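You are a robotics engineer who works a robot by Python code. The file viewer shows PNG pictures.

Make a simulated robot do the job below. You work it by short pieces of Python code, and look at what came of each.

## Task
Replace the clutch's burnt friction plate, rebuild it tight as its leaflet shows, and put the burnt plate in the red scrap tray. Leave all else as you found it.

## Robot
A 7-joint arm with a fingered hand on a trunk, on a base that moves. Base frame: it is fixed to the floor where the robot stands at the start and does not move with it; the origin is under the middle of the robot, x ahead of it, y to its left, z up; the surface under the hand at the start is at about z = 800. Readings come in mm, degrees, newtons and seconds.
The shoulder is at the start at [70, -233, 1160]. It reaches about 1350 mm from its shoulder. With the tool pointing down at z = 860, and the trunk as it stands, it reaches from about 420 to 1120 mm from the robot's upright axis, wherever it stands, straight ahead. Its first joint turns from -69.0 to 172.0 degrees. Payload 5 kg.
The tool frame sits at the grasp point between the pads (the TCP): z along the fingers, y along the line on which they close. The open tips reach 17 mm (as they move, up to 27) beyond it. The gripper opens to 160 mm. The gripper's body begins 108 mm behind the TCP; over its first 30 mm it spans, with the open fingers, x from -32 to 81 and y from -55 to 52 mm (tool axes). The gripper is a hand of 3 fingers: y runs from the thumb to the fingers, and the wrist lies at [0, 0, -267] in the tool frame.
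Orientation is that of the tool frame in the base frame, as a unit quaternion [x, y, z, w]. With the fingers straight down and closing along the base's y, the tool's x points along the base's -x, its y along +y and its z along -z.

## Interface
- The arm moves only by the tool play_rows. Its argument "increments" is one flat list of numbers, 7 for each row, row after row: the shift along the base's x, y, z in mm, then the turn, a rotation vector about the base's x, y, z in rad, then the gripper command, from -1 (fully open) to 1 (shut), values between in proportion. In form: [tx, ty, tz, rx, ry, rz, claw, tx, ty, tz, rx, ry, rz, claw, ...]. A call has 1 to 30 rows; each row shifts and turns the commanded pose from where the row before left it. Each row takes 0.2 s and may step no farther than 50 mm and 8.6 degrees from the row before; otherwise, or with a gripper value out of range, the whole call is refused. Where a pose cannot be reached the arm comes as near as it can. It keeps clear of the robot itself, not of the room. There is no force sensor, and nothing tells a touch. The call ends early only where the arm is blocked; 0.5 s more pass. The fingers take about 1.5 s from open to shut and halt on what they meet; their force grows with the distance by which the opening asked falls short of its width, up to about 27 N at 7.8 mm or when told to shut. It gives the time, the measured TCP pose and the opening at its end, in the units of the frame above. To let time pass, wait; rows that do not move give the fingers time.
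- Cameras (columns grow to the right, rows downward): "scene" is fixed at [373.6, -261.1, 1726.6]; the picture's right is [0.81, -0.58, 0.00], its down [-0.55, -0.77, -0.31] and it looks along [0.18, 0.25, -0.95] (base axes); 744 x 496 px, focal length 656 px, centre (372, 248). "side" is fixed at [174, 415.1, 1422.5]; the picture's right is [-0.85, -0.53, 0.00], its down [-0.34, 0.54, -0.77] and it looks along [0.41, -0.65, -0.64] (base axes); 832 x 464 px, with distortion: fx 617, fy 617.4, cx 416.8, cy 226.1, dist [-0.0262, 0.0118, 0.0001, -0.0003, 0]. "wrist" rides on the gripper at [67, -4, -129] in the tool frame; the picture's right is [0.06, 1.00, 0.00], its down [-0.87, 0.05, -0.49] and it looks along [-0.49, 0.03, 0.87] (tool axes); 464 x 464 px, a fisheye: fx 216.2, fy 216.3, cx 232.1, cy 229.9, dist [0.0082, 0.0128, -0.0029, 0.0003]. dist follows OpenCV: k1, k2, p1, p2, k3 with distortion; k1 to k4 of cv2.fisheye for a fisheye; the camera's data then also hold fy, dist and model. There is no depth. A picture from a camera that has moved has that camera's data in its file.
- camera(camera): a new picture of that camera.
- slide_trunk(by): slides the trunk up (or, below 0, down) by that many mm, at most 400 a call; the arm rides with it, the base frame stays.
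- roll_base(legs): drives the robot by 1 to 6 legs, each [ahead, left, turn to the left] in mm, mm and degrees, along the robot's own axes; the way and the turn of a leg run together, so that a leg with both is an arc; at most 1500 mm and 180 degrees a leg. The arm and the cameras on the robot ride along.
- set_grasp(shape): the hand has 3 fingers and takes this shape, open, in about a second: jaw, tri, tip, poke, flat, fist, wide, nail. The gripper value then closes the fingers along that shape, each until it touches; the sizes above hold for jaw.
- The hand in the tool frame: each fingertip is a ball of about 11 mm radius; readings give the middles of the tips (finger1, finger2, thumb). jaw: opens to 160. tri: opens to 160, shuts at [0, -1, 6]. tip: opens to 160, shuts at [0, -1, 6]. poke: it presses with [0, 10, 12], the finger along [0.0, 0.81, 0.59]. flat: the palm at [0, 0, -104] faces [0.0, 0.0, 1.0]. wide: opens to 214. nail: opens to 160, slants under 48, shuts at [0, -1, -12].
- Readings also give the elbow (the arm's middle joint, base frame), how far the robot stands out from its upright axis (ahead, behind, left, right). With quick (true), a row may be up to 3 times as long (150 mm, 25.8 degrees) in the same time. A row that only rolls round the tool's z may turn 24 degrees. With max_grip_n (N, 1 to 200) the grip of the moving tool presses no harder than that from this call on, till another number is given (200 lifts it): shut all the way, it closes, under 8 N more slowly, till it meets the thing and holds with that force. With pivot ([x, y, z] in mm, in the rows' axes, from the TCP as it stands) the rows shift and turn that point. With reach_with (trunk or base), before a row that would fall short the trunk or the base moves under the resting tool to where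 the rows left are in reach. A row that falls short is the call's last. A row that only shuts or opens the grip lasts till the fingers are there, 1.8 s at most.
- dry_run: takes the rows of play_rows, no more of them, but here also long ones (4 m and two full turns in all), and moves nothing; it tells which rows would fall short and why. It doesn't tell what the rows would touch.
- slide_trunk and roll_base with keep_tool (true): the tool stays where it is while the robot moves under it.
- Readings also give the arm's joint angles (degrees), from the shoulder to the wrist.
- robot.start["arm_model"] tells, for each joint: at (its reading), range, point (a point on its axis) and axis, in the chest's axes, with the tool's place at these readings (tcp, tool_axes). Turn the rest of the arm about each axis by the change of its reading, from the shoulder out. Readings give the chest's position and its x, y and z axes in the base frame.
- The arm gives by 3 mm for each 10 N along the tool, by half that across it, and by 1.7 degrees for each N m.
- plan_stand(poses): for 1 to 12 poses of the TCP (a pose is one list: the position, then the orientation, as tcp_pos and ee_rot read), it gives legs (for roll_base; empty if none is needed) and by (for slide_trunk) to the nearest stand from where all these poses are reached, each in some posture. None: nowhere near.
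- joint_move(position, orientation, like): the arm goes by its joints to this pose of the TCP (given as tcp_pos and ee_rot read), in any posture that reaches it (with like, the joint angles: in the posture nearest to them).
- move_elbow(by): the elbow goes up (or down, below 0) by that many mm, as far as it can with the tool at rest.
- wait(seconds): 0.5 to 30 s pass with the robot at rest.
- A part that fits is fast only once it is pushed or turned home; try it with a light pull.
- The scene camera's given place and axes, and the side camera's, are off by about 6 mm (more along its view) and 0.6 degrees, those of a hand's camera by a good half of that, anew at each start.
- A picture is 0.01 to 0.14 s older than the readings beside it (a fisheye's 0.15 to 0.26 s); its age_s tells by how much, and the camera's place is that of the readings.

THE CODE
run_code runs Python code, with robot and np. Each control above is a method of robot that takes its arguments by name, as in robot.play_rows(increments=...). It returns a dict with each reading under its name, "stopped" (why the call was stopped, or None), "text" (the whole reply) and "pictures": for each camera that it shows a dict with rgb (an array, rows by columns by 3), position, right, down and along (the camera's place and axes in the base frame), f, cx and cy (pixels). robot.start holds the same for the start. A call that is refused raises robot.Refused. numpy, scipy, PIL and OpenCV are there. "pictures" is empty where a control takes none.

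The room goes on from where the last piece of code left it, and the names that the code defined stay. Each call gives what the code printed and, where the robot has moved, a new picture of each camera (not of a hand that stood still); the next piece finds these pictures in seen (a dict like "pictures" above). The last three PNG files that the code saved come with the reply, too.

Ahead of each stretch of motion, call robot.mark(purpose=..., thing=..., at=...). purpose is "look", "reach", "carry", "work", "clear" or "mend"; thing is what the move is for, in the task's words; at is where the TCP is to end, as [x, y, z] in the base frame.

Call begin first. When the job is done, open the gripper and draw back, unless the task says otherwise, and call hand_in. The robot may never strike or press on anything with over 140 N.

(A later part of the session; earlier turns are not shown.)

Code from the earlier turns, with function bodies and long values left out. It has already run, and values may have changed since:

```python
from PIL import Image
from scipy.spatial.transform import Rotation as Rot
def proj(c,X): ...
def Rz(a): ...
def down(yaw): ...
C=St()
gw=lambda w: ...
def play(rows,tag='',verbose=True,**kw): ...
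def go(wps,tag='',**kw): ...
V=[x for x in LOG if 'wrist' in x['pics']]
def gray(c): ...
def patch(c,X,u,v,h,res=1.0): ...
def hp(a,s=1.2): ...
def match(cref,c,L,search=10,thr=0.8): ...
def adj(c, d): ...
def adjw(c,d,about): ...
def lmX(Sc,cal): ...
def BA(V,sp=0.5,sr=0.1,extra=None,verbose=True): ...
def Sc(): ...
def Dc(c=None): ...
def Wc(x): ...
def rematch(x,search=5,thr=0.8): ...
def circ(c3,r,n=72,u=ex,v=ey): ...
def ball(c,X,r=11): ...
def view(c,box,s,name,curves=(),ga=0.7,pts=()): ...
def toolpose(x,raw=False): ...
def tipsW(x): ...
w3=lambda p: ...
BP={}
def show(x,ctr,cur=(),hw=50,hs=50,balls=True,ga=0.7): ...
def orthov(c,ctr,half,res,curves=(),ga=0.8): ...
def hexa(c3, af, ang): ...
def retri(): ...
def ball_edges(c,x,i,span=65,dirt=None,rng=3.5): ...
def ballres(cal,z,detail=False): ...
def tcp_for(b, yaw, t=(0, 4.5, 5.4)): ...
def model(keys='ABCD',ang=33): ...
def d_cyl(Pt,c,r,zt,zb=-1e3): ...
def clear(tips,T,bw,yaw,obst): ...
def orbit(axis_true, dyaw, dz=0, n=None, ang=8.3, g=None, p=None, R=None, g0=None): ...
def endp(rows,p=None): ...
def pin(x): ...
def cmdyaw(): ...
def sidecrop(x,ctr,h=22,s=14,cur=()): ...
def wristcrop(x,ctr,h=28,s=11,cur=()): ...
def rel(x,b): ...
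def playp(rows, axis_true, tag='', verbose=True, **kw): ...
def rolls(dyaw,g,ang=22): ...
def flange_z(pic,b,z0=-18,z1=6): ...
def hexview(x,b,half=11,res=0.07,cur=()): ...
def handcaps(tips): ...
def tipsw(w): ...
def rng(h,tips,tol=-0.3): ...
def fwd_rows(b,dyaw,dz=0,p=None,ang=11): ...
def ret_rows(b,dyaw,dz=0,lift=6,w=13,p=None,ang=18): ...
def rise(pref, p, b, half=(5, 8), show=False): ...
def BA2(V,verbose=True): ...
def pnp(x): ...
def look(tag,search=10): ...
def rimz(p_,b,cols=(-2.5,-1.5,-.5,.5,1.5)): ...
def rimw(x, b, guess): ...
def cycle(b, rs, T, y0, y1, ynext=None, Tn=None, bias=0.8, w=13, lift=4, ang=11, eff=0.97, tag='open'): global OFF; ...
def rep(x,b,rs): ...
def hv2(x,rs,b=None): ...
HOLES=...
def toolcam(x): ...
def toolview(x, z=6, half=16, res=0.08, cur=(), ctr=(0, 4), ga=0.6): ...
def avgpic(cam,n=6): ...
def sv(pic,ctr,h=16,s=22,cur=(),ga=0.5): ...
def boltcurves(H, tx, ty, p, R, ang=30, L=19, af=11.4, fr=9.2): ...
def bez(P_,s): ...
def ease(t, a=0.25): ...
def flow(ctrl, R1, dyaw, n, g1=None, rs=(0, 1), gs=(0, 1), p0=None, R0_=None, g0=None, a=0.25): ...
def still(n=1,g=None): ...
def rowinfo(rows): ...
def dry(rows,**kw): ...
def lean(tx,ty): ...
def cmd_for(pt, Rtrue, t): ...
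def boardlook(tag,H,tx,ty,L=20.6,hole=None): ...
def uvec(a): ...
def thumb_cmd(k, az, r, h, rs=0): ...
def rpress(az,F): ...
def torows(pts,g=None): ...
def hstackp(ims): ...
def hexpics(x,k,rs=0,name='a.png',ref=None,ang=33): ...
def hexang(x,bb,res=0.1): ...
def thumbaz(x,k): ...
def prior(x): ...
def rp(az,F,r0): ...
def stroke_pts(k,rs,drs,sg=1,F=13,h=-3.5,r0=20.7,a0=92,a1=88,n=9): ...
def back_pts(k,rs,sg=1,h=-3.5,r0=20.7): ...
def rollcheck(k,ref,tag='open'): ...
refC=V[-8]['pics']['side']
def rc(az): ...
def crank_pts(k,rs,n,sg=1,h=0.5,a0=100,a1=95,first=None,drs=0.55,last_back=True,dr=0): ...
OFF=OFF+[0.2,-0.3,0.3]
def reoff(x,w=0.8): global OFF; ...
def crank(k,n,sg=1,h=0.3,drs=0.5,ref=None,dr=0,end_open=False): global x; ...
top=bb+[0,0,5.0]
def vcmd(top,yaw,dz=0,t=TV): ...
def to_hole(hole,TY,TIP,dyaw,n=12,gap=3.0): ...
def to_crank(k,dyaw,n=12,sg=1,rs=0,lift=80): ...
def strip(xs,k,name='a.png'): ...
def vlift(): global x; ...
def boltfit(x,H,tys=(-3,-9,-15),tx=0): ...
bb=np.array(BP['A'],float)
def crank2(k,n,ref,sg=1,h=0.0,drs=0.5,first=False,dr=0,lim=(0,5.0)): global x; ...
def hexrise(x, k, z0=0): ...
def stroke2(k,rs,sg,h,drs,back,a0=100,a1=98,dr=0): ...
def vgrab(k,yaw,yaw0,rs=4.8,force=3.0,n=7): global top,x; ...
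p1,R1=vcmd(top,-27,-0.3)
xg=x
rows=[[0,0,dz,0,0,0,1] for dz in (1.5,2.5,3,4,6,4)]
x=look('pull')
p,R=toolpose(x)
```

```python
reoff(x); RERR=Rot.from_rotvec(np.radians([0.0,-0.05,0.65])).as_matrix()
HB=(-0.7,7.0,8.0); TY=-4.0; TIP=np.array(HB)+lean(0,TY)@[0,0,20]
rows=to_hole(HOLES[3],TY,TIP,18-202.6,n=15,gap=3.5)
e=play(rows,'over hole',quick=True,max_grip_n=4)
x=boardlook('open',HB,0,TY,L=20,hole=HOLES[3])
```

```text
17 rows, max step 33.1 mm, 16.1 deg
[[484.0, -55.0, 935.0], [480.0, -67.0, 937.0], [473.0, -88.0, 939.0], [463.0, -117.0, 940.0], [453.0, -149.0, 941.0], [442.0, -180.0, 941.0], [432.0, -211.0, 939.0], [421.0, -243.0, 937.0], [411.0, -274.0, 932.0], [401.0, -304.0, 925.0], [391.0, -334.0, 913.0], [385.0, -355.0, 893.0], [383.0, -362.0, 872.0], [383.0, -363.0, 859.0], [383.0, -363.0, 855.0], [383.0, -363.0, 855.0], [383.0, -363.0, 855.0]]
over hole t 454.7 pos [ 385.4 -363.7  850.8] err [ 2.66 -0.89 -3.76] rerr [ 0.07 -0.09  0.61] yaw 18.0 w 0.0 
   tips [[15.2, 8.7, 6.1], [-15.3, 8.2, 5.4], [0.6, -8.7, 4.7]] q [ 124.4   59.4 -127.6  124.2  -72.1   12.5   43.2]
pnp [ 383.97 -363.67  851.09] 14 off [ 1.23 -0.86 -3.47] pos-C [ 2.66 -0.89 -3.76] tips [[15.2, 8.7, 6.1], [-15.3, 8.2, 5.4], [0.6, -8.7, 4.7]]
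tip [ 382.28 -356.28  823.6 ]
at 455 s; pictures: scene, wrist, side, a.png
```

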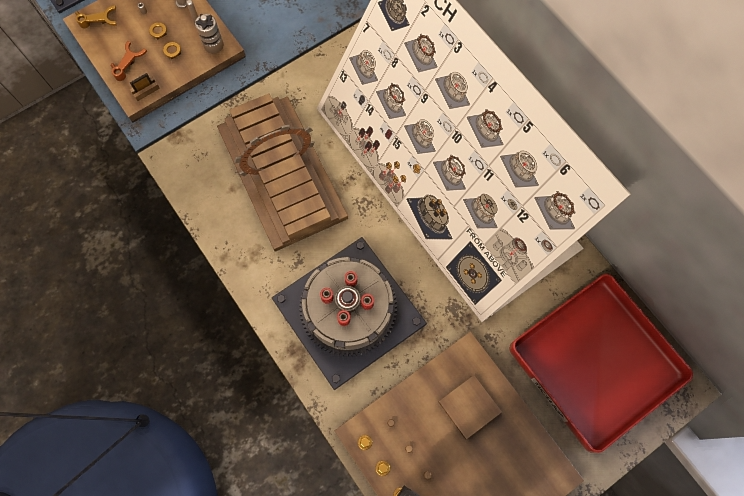

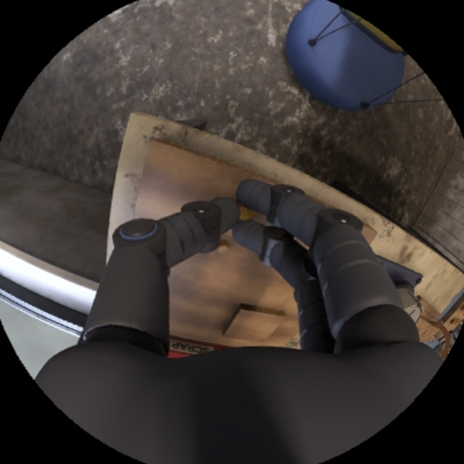

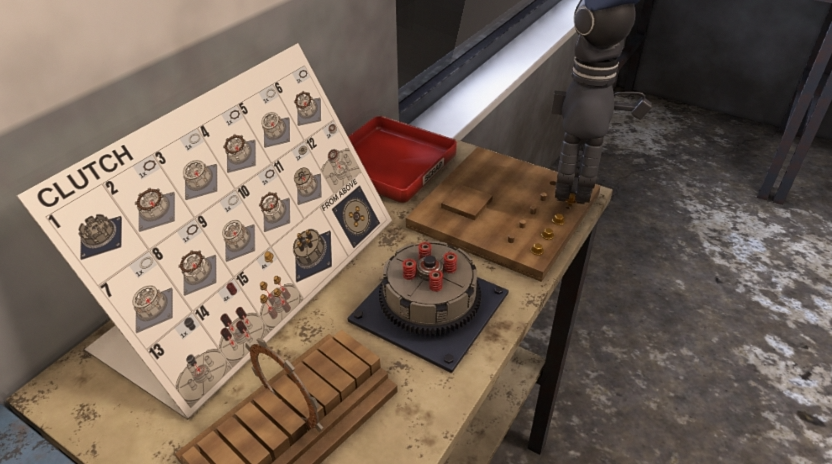

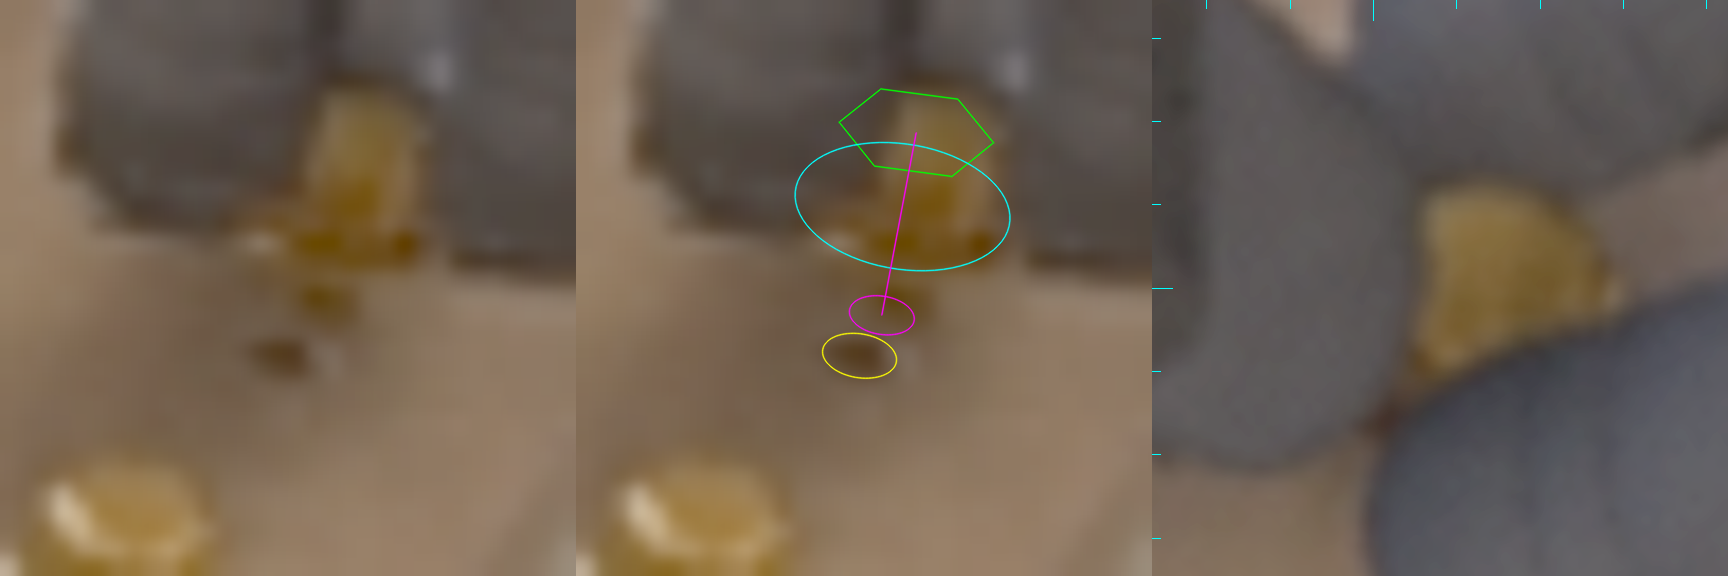

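```python
def svc(pic,ctr,h=14,s=14,cur=()):
    d=dict(Dc(pic)); im=d['rgb'].astype(float); y=(im[...,1]-im[...,2])/(im[...,0]+8)
    L=im.mean(2); u=proj(d,ctr)[0].round().astype(int); m=np.median(L[u[1]-h:u[1]+h,u[0]-h:u[0]+h])
    o=np.stack([np.clip((y-0.12)/0.35,0,1)*255,np.clip((L/m-0.4)/1.1,0,1)*255,np.clip((L/m-0.4)/1.1,0,1)*255],-1)
    d['rgb']=o.astype(np.uint8)
    return view(d,(u[0]-h,u[1]-h,u[0]+h,u[1]+h),s,None,cur,1.0)
xs=[v for v in V if 'sa' in v and v['tag']=='open']
print(len(xs),[toolpose(v)[0].round(1).tolist() for v in xs])
x['sa']=avgpic('side',12)
mods=[((-0.6,6.9,6.9),-8.5,1),((-0.4,5.7,7.2),-4,2),((-0.7,7.0,8.0),-4,3)]
r1=[];r2=[]
for v,(H,ty,j) in zip(xs[-3:],mods):
    p,R=toolpose(v); cu=boltcurves(H,0,ty,p,R,90,L=20)+[(circ(HOLES[j],3.2),(255,255,0))]
    r1.append(svc(v['sa'],HOLES[j]+[0,0,8],12,20)); r2.append(sv(v['sa'],HOLES[j]+[0,0,8],12,20,cu,ga=0.8))
Image.fromarray(np.vstack([np.hstack(r1),np.hstack(r2)])).save('a.png')
```

```text
7 [[387.1, -244.9, 847.5], [387.4, -242.8, 845.9], [386.2, -241.5, 842.6], [385.8, -241.7, 840.8], [385.2, -282.0, 849.2], [384.1, -320.9, 851.4], [384.0, -363.7, 851.1]]
at 455 s; pictures: a.png
```

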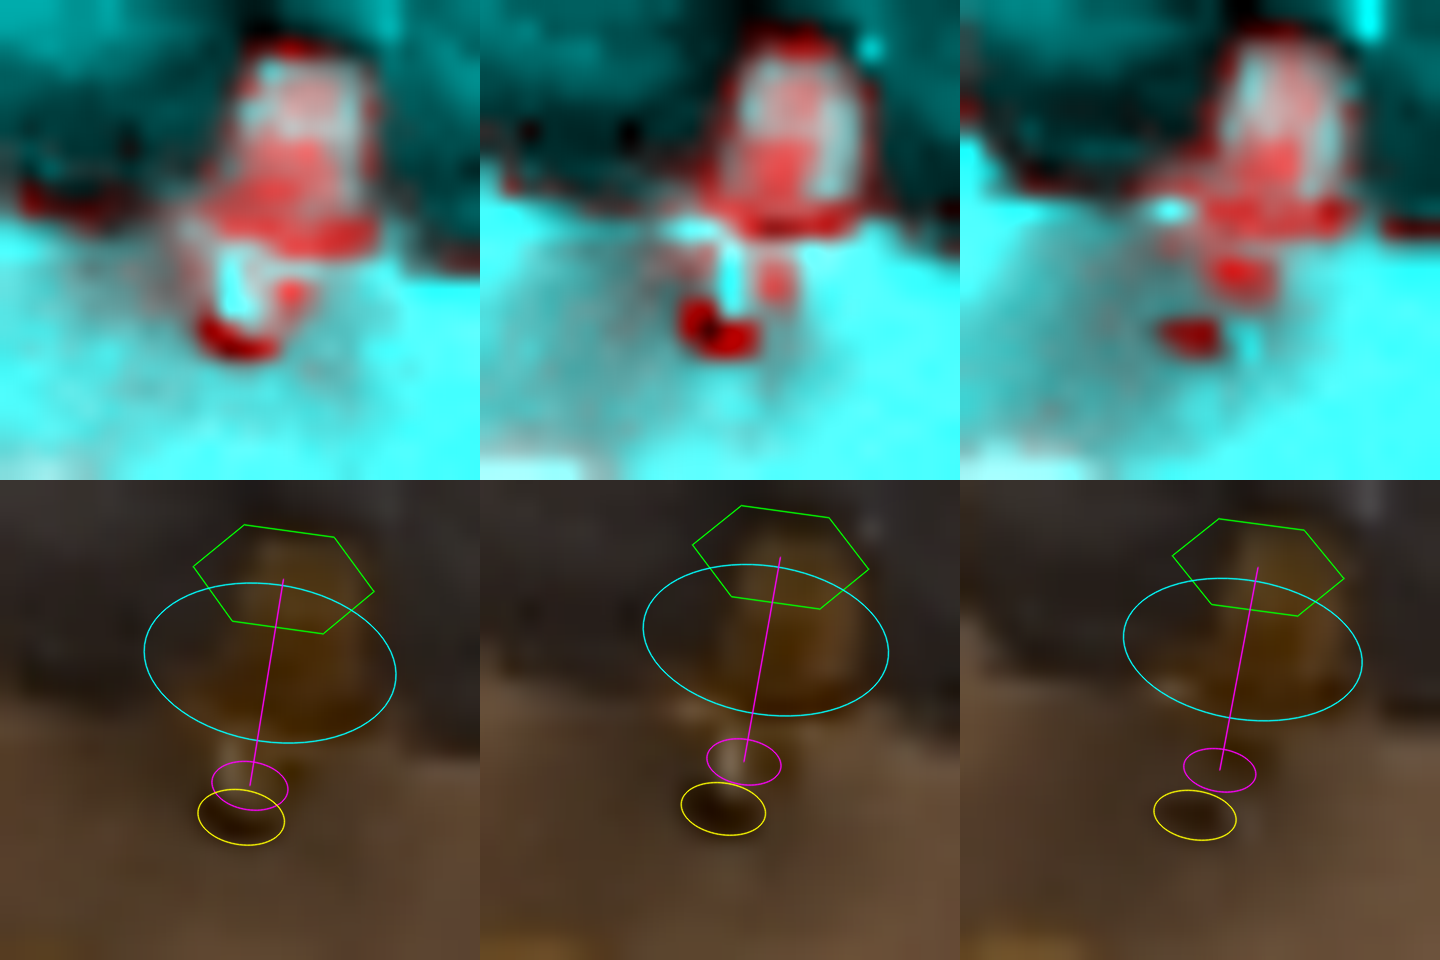

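```python
reoff(x,1.0)
d=2.75*uvec(18)+0.7*uvec(108)
e=play([[d[0],d[1],-1.3,0,0,0,1],[0,0,-1.7,0,0,0,1],[0,0,-2,0,0,0,1],[0,0,-2,0,0,0,1]]+still(2),'in')
x=boardlook('pull',HB,0,TY,L=20,hole=HOLES[3]); print(toolpose(x)[0]-C.p-OFF)
```

```text
in t 456.0 pos [ 388.2 -360.2  845.4] err [ 3.06  1.1  -2.16] rerr [0.16 0.04 0.73] yaw 18.1 w 0.0 
   tips [[14.5, 7.7, 5.5], [-15.0, 7.2, 5.4], [-0.4, -9.5, 3.7]] q [ 123.6   59.1 -127.5  123.7  -71.7   12.2   42.9]
pnp [ 386.3  -362.25  846.95] 13 off [ 1.17 -0.95 -0.61] pos-C [ 3.06  1.1  -2.16] tips [[14.5, 7.7, 5.5], [-15.0, 7.2, 5.4], [-0.4, -9.5, 3.7]]
tip [ 384.53 -354.82  819.48]
[-0.07 -0.09  2.86]
at 456 s; pictures: scene, wrist, side, a.png
```

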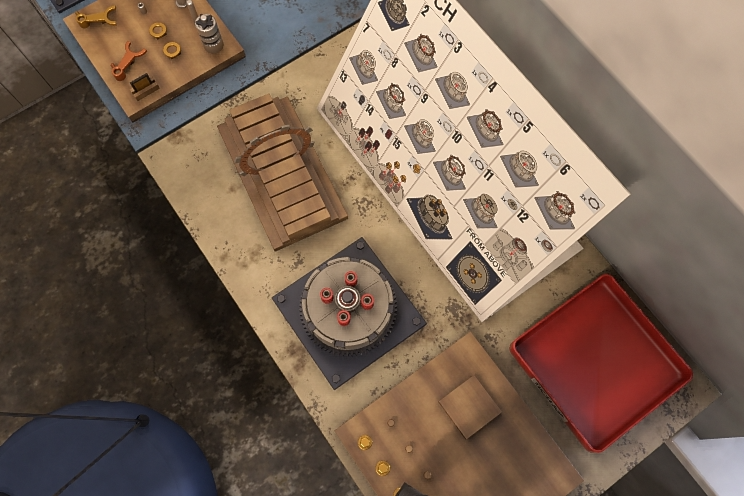

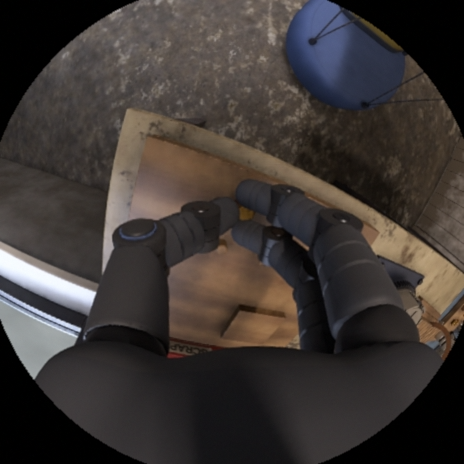

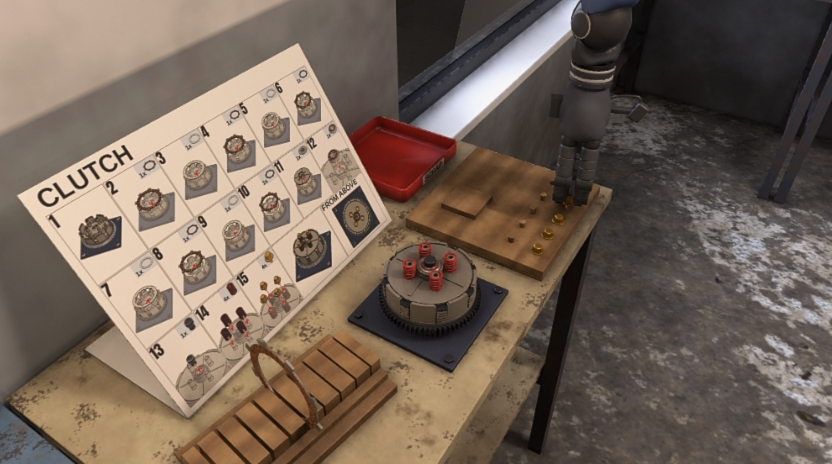

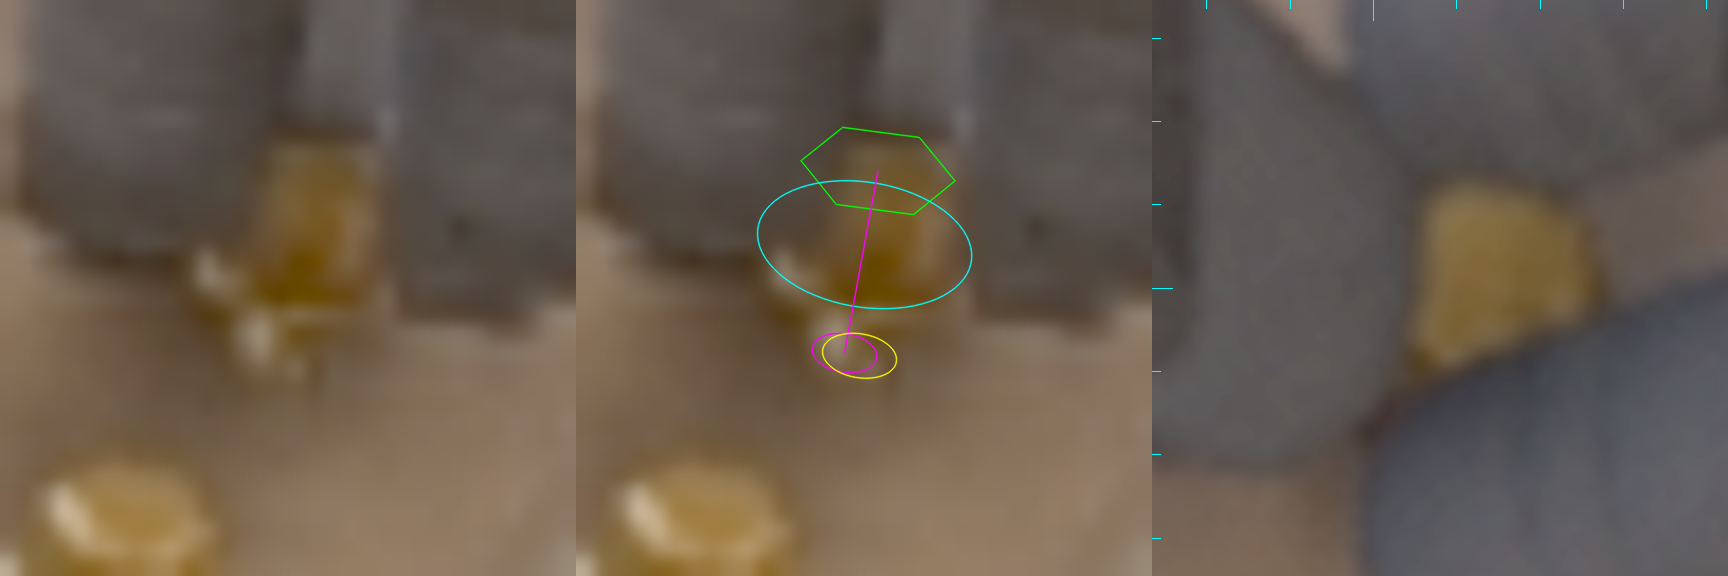

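```python
robot.mark(purpose='mend',thing='clutch bolt',at=[386.5,-363,843])
d=0.0*uvec(18)-0.8*uvec(108)
e=play([[0,0,3.6,0,0,0,1],[d[0],d[1],0.3,0,0,0,1],[0,0,-1.2,0,0,0,1],[0,0,-1.4,0,0,0,1],[0,0,-1.4,0,0,0,1]]+still(2),'in')
x=boardlook('pull',HB,0,TY,L=20,hole=HOLES[3]); print(toolpose(x)[0]-C.p-OFF)
```

```text
in t 457.5 pos [ 386.5 -363.1  842.8] err [ 1.12 -1.04 -4.66] rerr [ 0.07 -0.09  0.61] yaw 18.0 w 0.0 
   tips [[14.1, 8.4, 6.3], [-15.3, 8.2, 5.6], [0.9, -9.1, 3.6]] q [ 123.3   59.3 -127.4  123.8  -71.7   11.8   42.9]
pnp [ 386.4  -362.68  842.93] 12 off [ 1.02 -0.62 -4.54] pos-C [ 1.12 -1.04 -4.66] tips [[14.1, 8.4, 6.3], [-15.3, 8.2, 5.6], [0.9, -9.1, 3.6]]
tip [ 384.71 -355.29  815.44]
[-0.21  0.24 -1.06]
at 458 s; pictures: scene, wrist, side, a.png
```

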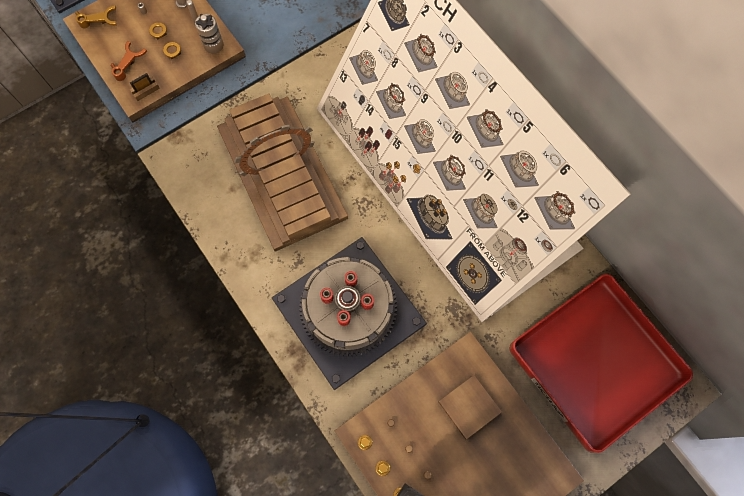

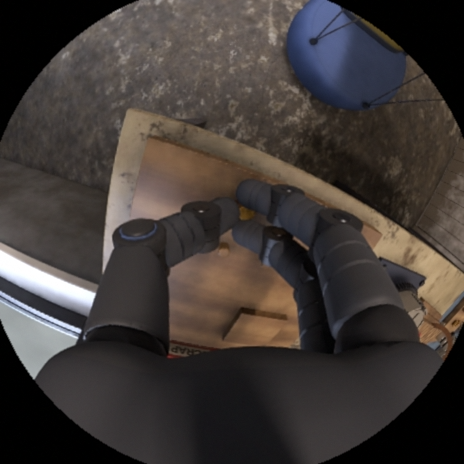

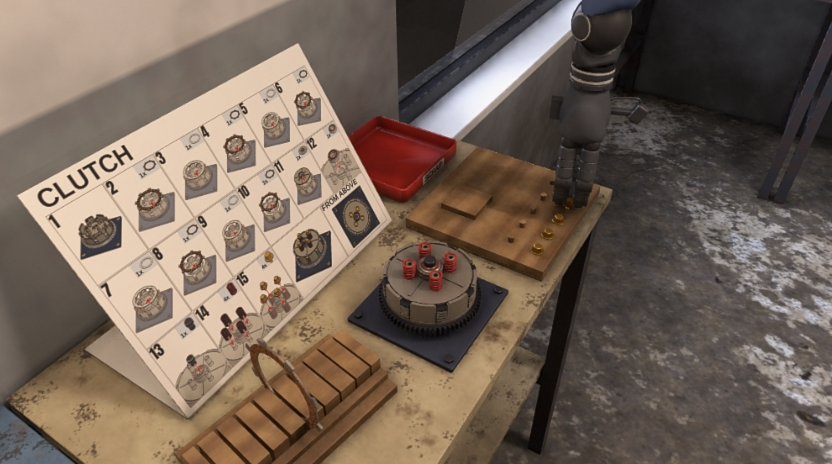

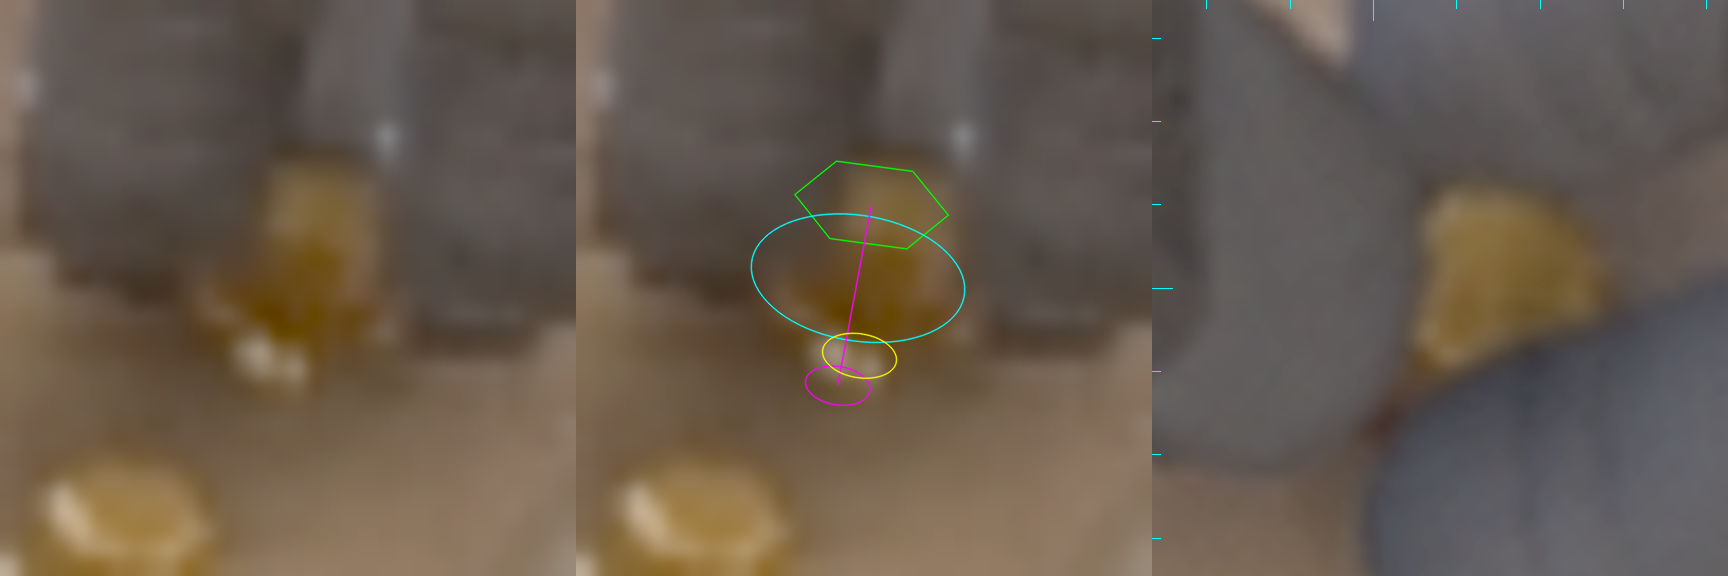

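```python
reoff(x,0.7)
robot.mark(purpose='carry',thing='clutch bolt',at=[386.2,-362.7,841])
e=play([[-0.2,0,-1.0,0,0,0,1],[-0.2,0,-0.8,0,0,0,1]]+still(1),'in',verbose=False); print(e['pos']-C.p-OFF)
robot.mark(purpose='clear',thing='clutch bolt',at=[386,-362.7,857])
g_=gw(14); e=play([[0,0,0,0,0,0,g_],[0,0,5,0,0,0,g_],[0,0,11,0,0,0,g_]],'off',verbose=False,max_grip_n=200)
SP={k:np.array([BP[k][0],BP[k][1],887.0]) for k in 'ABCD'}
ST={'A':np.array([7.8,-0.2,3.0]),'B':np.array([-7.8,-0.2,3.0]),'C':np.array([7.8,-0.2,3.0]),'D':np.array([-7.8,-0.2,3.0])}
SY={'A':22,'B':-24,'D':66,'C':-66}
WS=24
def to_spring(k,yaw0,n=11):
    p1,R1=cmd_for(SP[k]+[0,0,20],down(SY[k]),ST[k])
    rows=flow([C.p+[0,0,75],(p1*0.75+C.p*0.25)*[1,1,0]+[0,0,p1[2]+45],p1],R1,SY[k]-yaw0,n,g1=gw(WS),gs=(0.1,0.8),rs=(0.08,0.95))+still(2,gw(WS))
    robot.mark(purpose='reach',thing='clutch spring',at=list(map(float,p1+OFF-[0,0,20])))
    rowinfo(rows); print((C.p+np.cumsum(np.array(rows)[:,:3],0)).round(0).tolist()); return rows
def springcurves(c3,h=20): return [circ(c3,8.75),(circ(np.array(c3)-[0,0,h],8.75),(0,255,255))]
rows=to_spring('A',18,12); e=play(rows,'over spring')
x=look('open'); p,R=toolpose(x); print('off',p-C.p-OFF,len(x['obs']),np.degrees(Rot.from_matrix(R@C.R.T).as_rotvec()),rel(x,SP['A']))
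show(x,SP['A'],sum([springcurves(SP[k]) for k in 'ABCD'],[]),hw=60,hs=60)
```

```text
[0.83 0.15 0.95]
14 rows, max step 40.1 mm, 0.6 deg
[[385.0, -361.0, 868.0], [388.0, -353.0, 886.0], [397.0, -328.0, 906.0], [410.0, -293.0, 921.0], [423.0, -256.0, 930.0], [436.0, -219.0, 935.0], [450.0, -181.0, 937.0], [463.0, -143.0, 936.0], [476.0, -106.0, 932.0], [487.0, -75.0, 924.0], [494.0, -58.0, 917.0], [496.0, -52.0, 914.0], [496.0, -52.0, 914.0], [496.0, -52.0, 914.0]]
over spring t 462.8 pos [498.3 -53.4 909.8] err [ 2.58 -1.31 -4.42] rerr [ 0.   -0.05  0.66] yaw 22.0 w 22.9 
   tips [[16.1, 22.4, 6.3], [-15.2, 22.1, 6.3], [-0.3, -24.1, 5.1]] q [ 119.    23.7 -116.1  108.5  -68.7   20.5   60.8]
off [ 1.51 -0.54  1.08] 61 [ 0.06 -0.03  0.5 ] [ 9.    0.82 24.08]
at 463 s; pictures: scene, wrist, side, a.png, b.png
```

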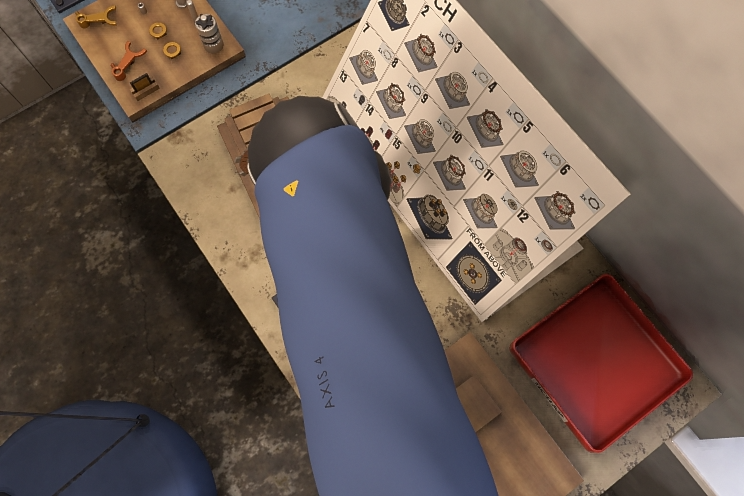

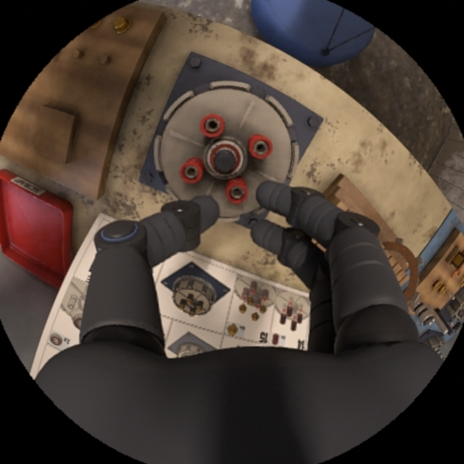

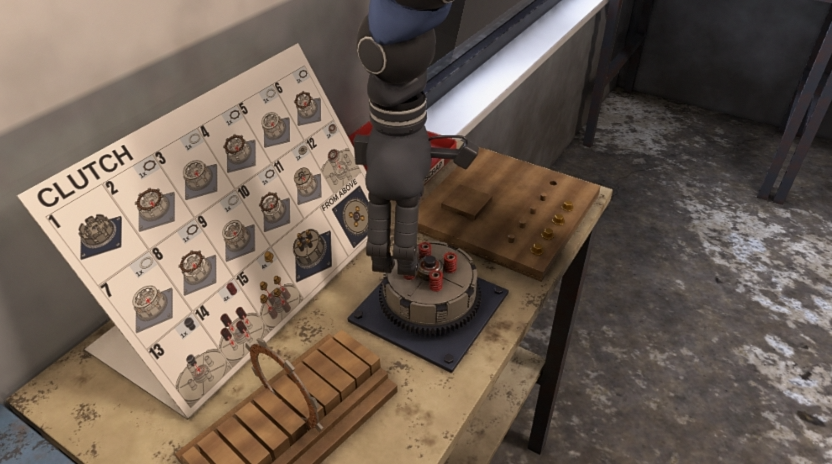

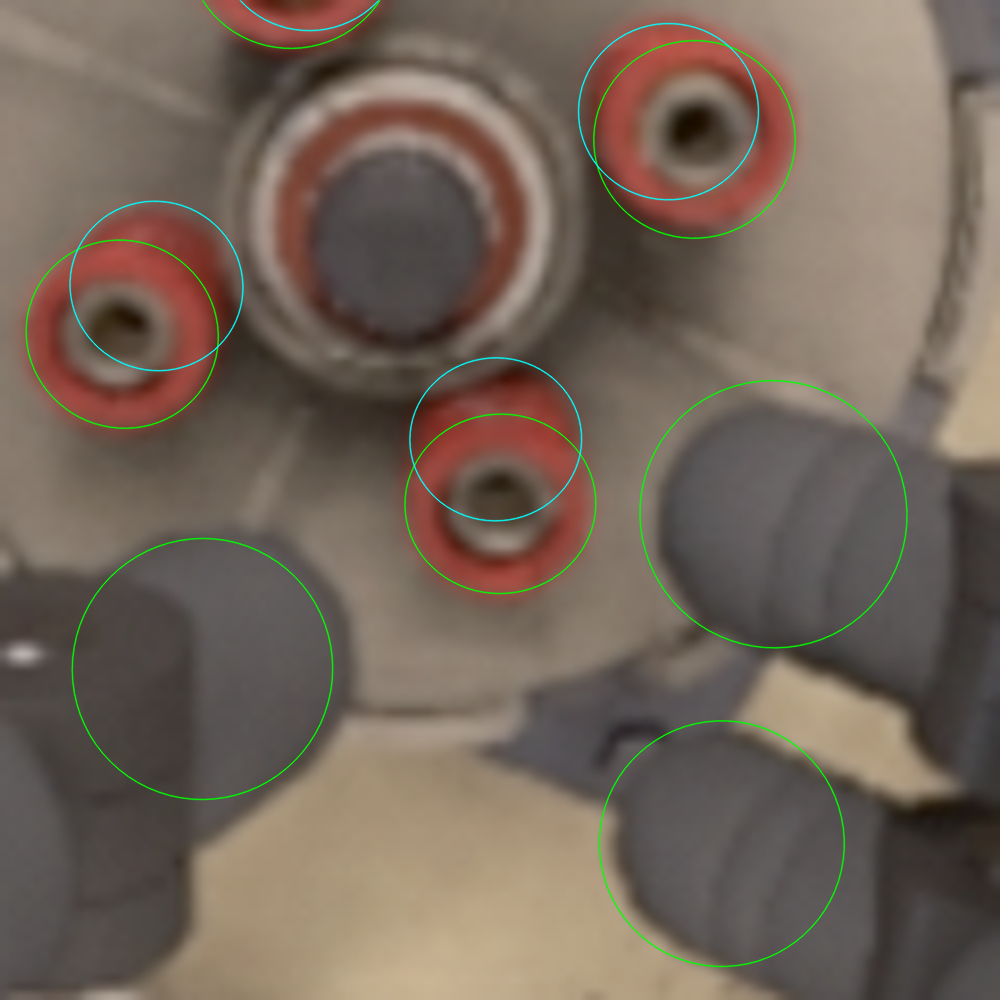

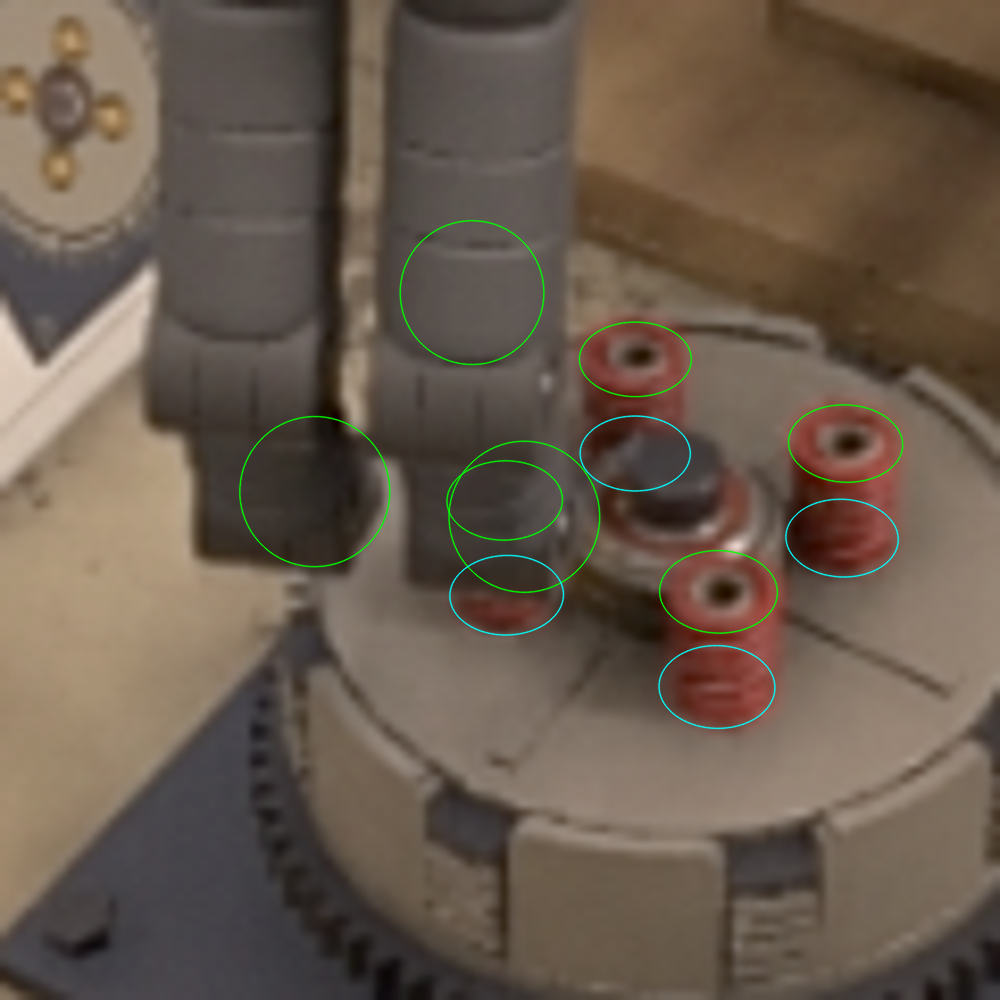

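```python
def spring_pick(pt,yaw,T,force=5,up=(2,4,6,7,7,4)):
    global x,RERR
    reoff(x,1.0); RERR=toolpose(x)[1]@C.R.T
    p1,R1=cmd_for(pt,down(yaw),T)
    e=play(flow([p1*[1,1,0]+[0,0,C.p[2]-6],p1],R1,0,4,g1=gw(21),a=0.3),'down',verbose=False)
    e=play(still(4,1),'shut',max_grip_n=force)
    xg=look('pull'); print('off',toolpose(xg)[0]-C.p-OFF,'rel',rel(xg,pt))
    robot.mark(purpose='carry',thing='clutch spring',at=list(map(float,C.p+OFF+[0,0,sum(up)])))
    e=play([[0,0,dz,0,0,0,1] for dz in up]+still(1),'up')
    x=look('mov'); print('off',toolpose(x)[0]-C.p-OFF)
    cu=[circ(T,8.75),(circ(T+[0,0,20],8.75),(0,255,255))]
    p,R=toolpose(x)
    Image.fromarray(hstackp([toolview(xg,T[2],22,0.08,cu,ctr=(T[0]+2,0)),toolview(x,T[2],22,0.08,cu,ctr=(T[0]+2,0)),sv(x['pics']['side'],p+R@(T+[0,0,14]),25,11,springcurves(p+R@T))])).save('a.png')
spring_pick(SP['A'],SY['A'],ST['A'])
```

```text
shut t 465.4 pos [495.1 -51.9 889.7] err [ 0.89 -0.35 -3.44] rerr [ 0.19 -0.12  0.51] yaw 22.0 w 6.4 
   tips [[15.3, 15.2, 7.2], [-15.2, 8.2, 5.0], [0.0, -16.3, 4.5]] q [ 117.4   23.8 -116.4  108.9  -68.1   18.7   61.2]
off [-0.36 -0.58 -0.02] rel [7.25 0.18 2.98]
up t 467.1 pos [496.9 -50.9 919. ] err [ 2.69  0.65 -4.14] rerr [ 0.19 -0.12  0.51] yaw 22.0 w 5.7 
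   tips [[15.4, 15.8, 6.6], [-15.2, 8.2, 5.0], [0.0, -16.3, 4.5]] q [ 119.6   23.7 -115.9  108.6  -68.9   21.1   60.9]
off [ 0.22  1.2  -0.75]
at 467 s; pictures: scene, wrist, side, a.png
```

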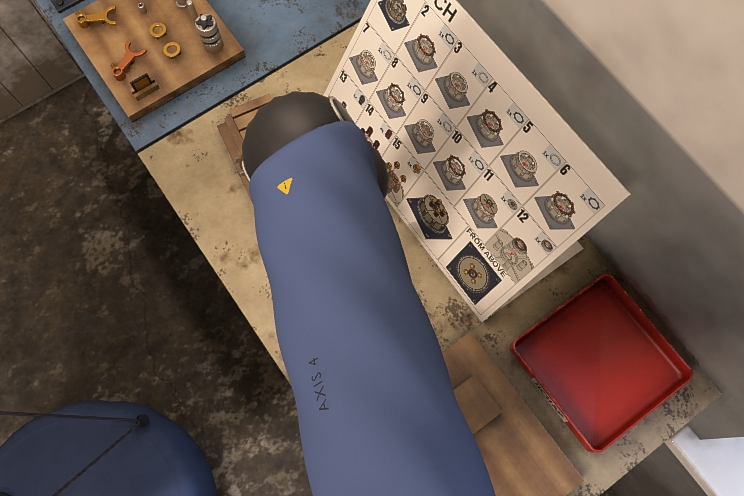

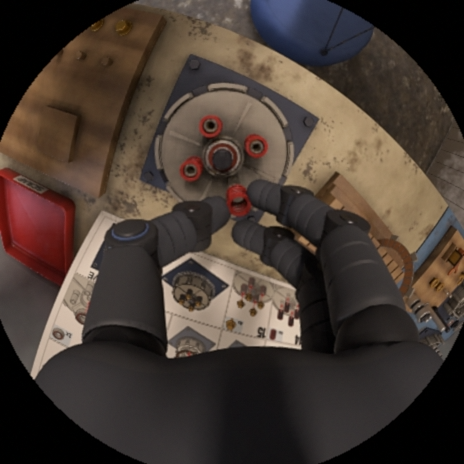

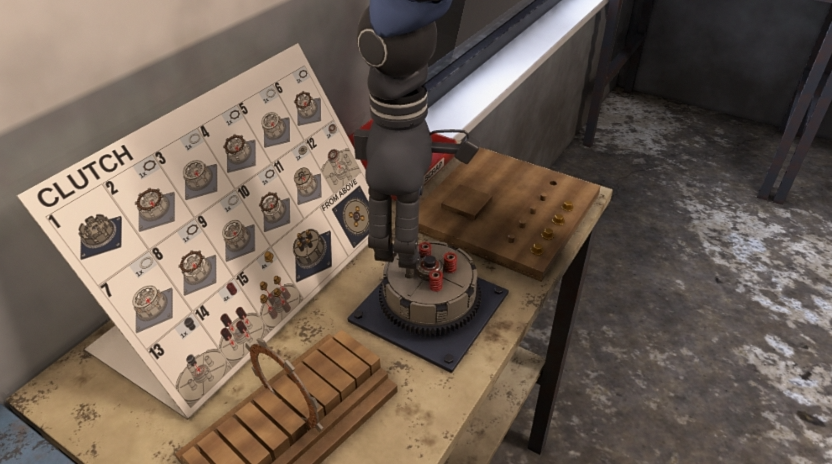

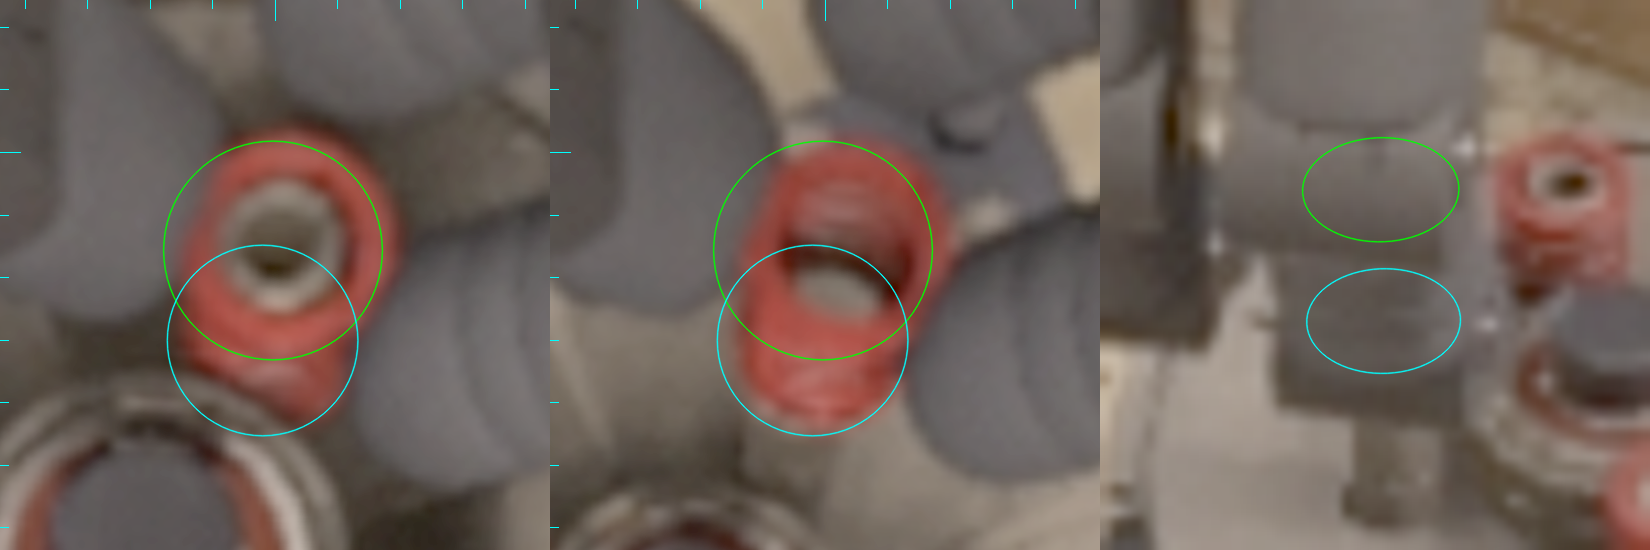

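```python
PEGS=[np.array([425.95,-235.4,819.5]),np.array([425.6,-275.3,819.5]),np.array([425.35,-315.2,819.5]),np.array([425.1,-355.1,819.5])]
def to_peg(j,yaw,Bt,n=12,gap=10.5):
    p1,R1=cmd_for(PEGS[j]+[0,0,gap],down(yaw),Bt)
    mid=C.p+(p1-C.p)*[0.35,0.35,0]+[0,0,12]
    rows=flow([mid,p1*[1,1,0]+[0,10,C.p[2]+5],p1+[0,0,55],p1],R1,0,n)+still(2)
    robot.mark(purpose='carry',thing='clutch spring',at=list(map(float,p1+OFF-[0,0,gap])))
    rowinfo(rows); return rows
def peglook(j,T,Bt,tag='open'):
    x=look(tag); p,R=toolpose(x); print('pnp',p,len(x['obs']),'off',p-C.p-OFF,'pos',x['pos']-C.p-OFF,'bottom-peg',p+R@Bt-PEGS[j])
    cu=[circ(T,8.75),(circ(Bt,8.75),(0,255,255))]
    pg=[(circ(q+[0,0,7],4.5),(255,255,0)) for q in PEGS]+[(hexa(q+[0,0,9.5],11,0),(255,255,0)) for q in HOLES]
    c=Wc(x); u=proj(c,PEGS[j])[0].round().astype(int)
    Image.fromarray(hstackp([toolview(x,T[2],22,0.07,cu+[((c_[0]-p)@R,c_[1]) for c_ in pg[j:j+1]],ctr=(T[0]+2,0)),view(c,(u[0]-90,u[1]-90,u[0]+90,u[1]+90),3.5,None,pg),sv(avgpic('side',3),p+R@(Bt),25,12.6,springcurves(p+R@T)+pg)])).save('a.png')
    return x
reoff(x,0.6); RERR=Rot.from_rotvec(np.radians([0.0,-0.05,0.6])).as_matrix()
T=np.array([7.55,1.2,3.0]); Bt=np.array([7.5,0.8,23.0])
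e=play(to_peg(3,22,Bt,13),'over peg',verbose=False); x=peglook(3,T,Bt)
```

```text
15 rows, max step 35.5 mm, 0.0 deg
pnp [ 431.09 -355.49  853.2 ] 12 off [-1.27 -2.45  0.2 ] pos [-0.25 -0.27 -0.9 ] bottom-peg [-1.42 -2.54 10.75]
at 470 s; pictures: scene, wrist, side, a.png
```

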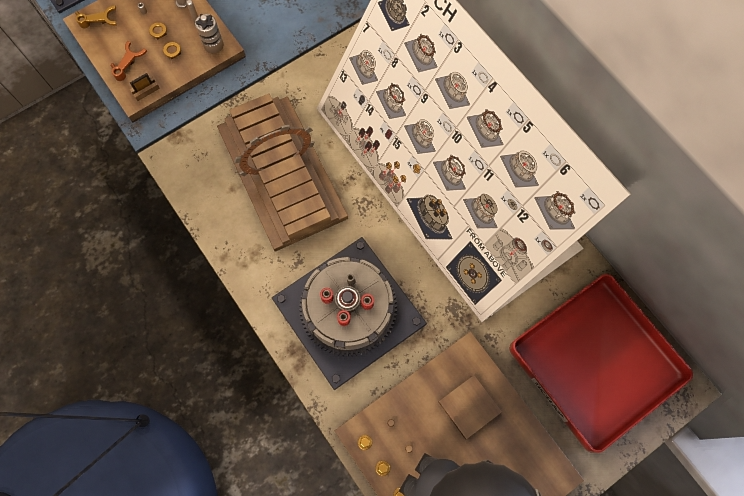

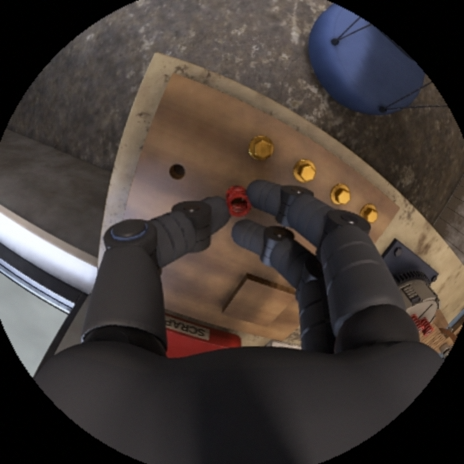

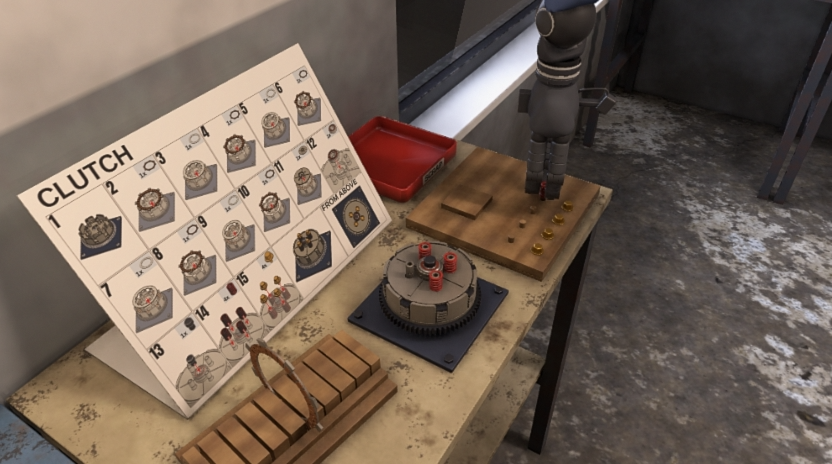

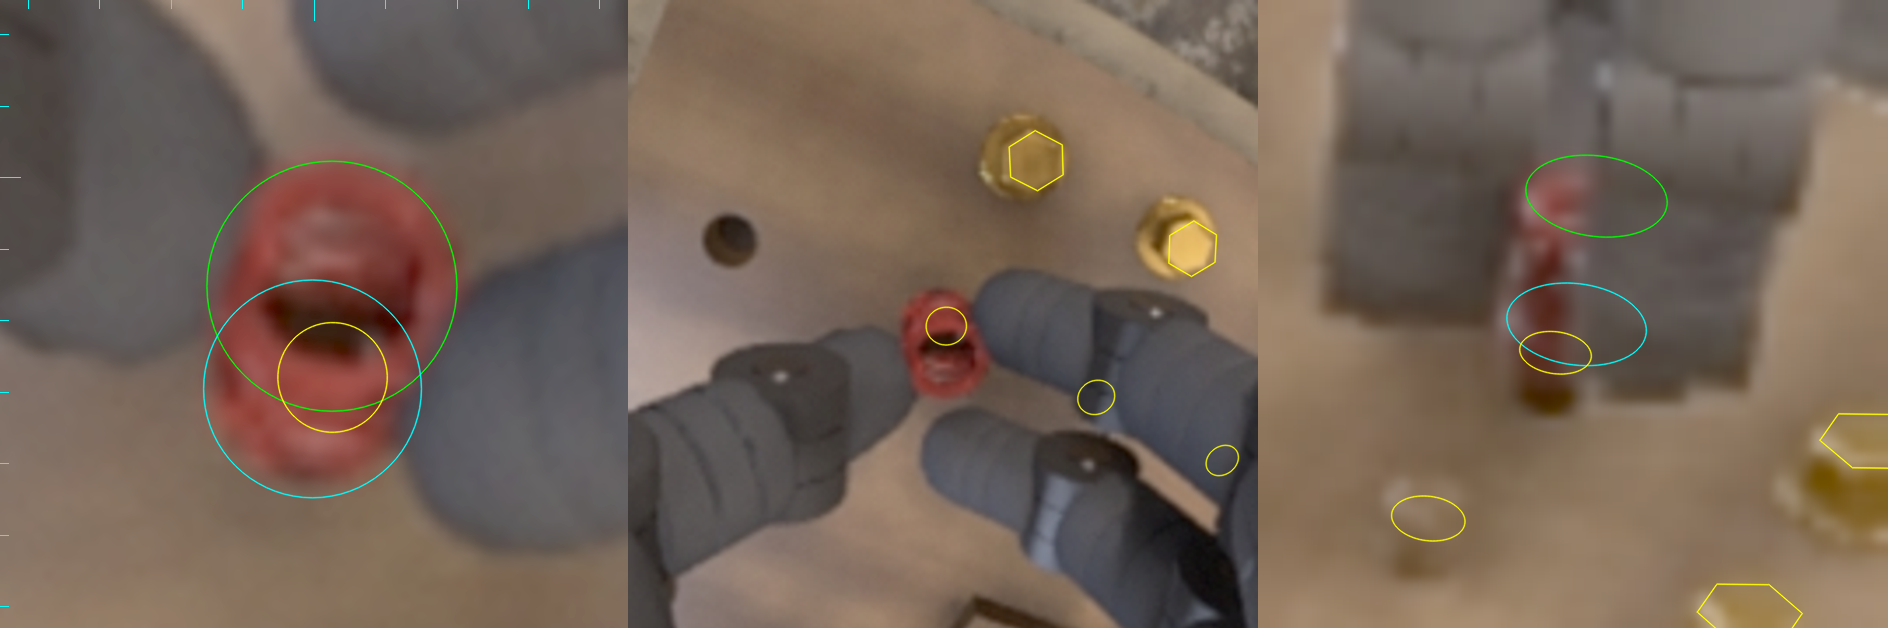

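```python
def peg_down(j,Bt,bias=(0.3,0,0)):
    global x
    reoff(x,1.0); p,R=toolpose(x); d=PEGS[j]+bias-(p+R@Bt); dz=d[2]+0.5
    e=play([[d[0],d[1],0,0,0,0,1],[0,0,dz*0.2,0,0,0,1],[0,0,dz*0.3,0,0,0,1],[0,0,dz*0.3,0,0,0,1],[0,0,dz*0.2,0,0,0,1]]+still(2),'on peg',verbose=False)
    x=peglook(j,T,Bt,'pull'); return (toolpose(x)[0]-C.p-OFF)[2]
print(peg_down(3,Bt))
```

```text
pnp [ 432.28 -352.63  844.09] 12 off [-0.52  0.32  1.15] pos [0.5  1.55 0.06] bottom-peg [-0.18  0.31  1.63]
1.14666315412137
at 472 s; pictures: scene, wrist, side, a.png
```

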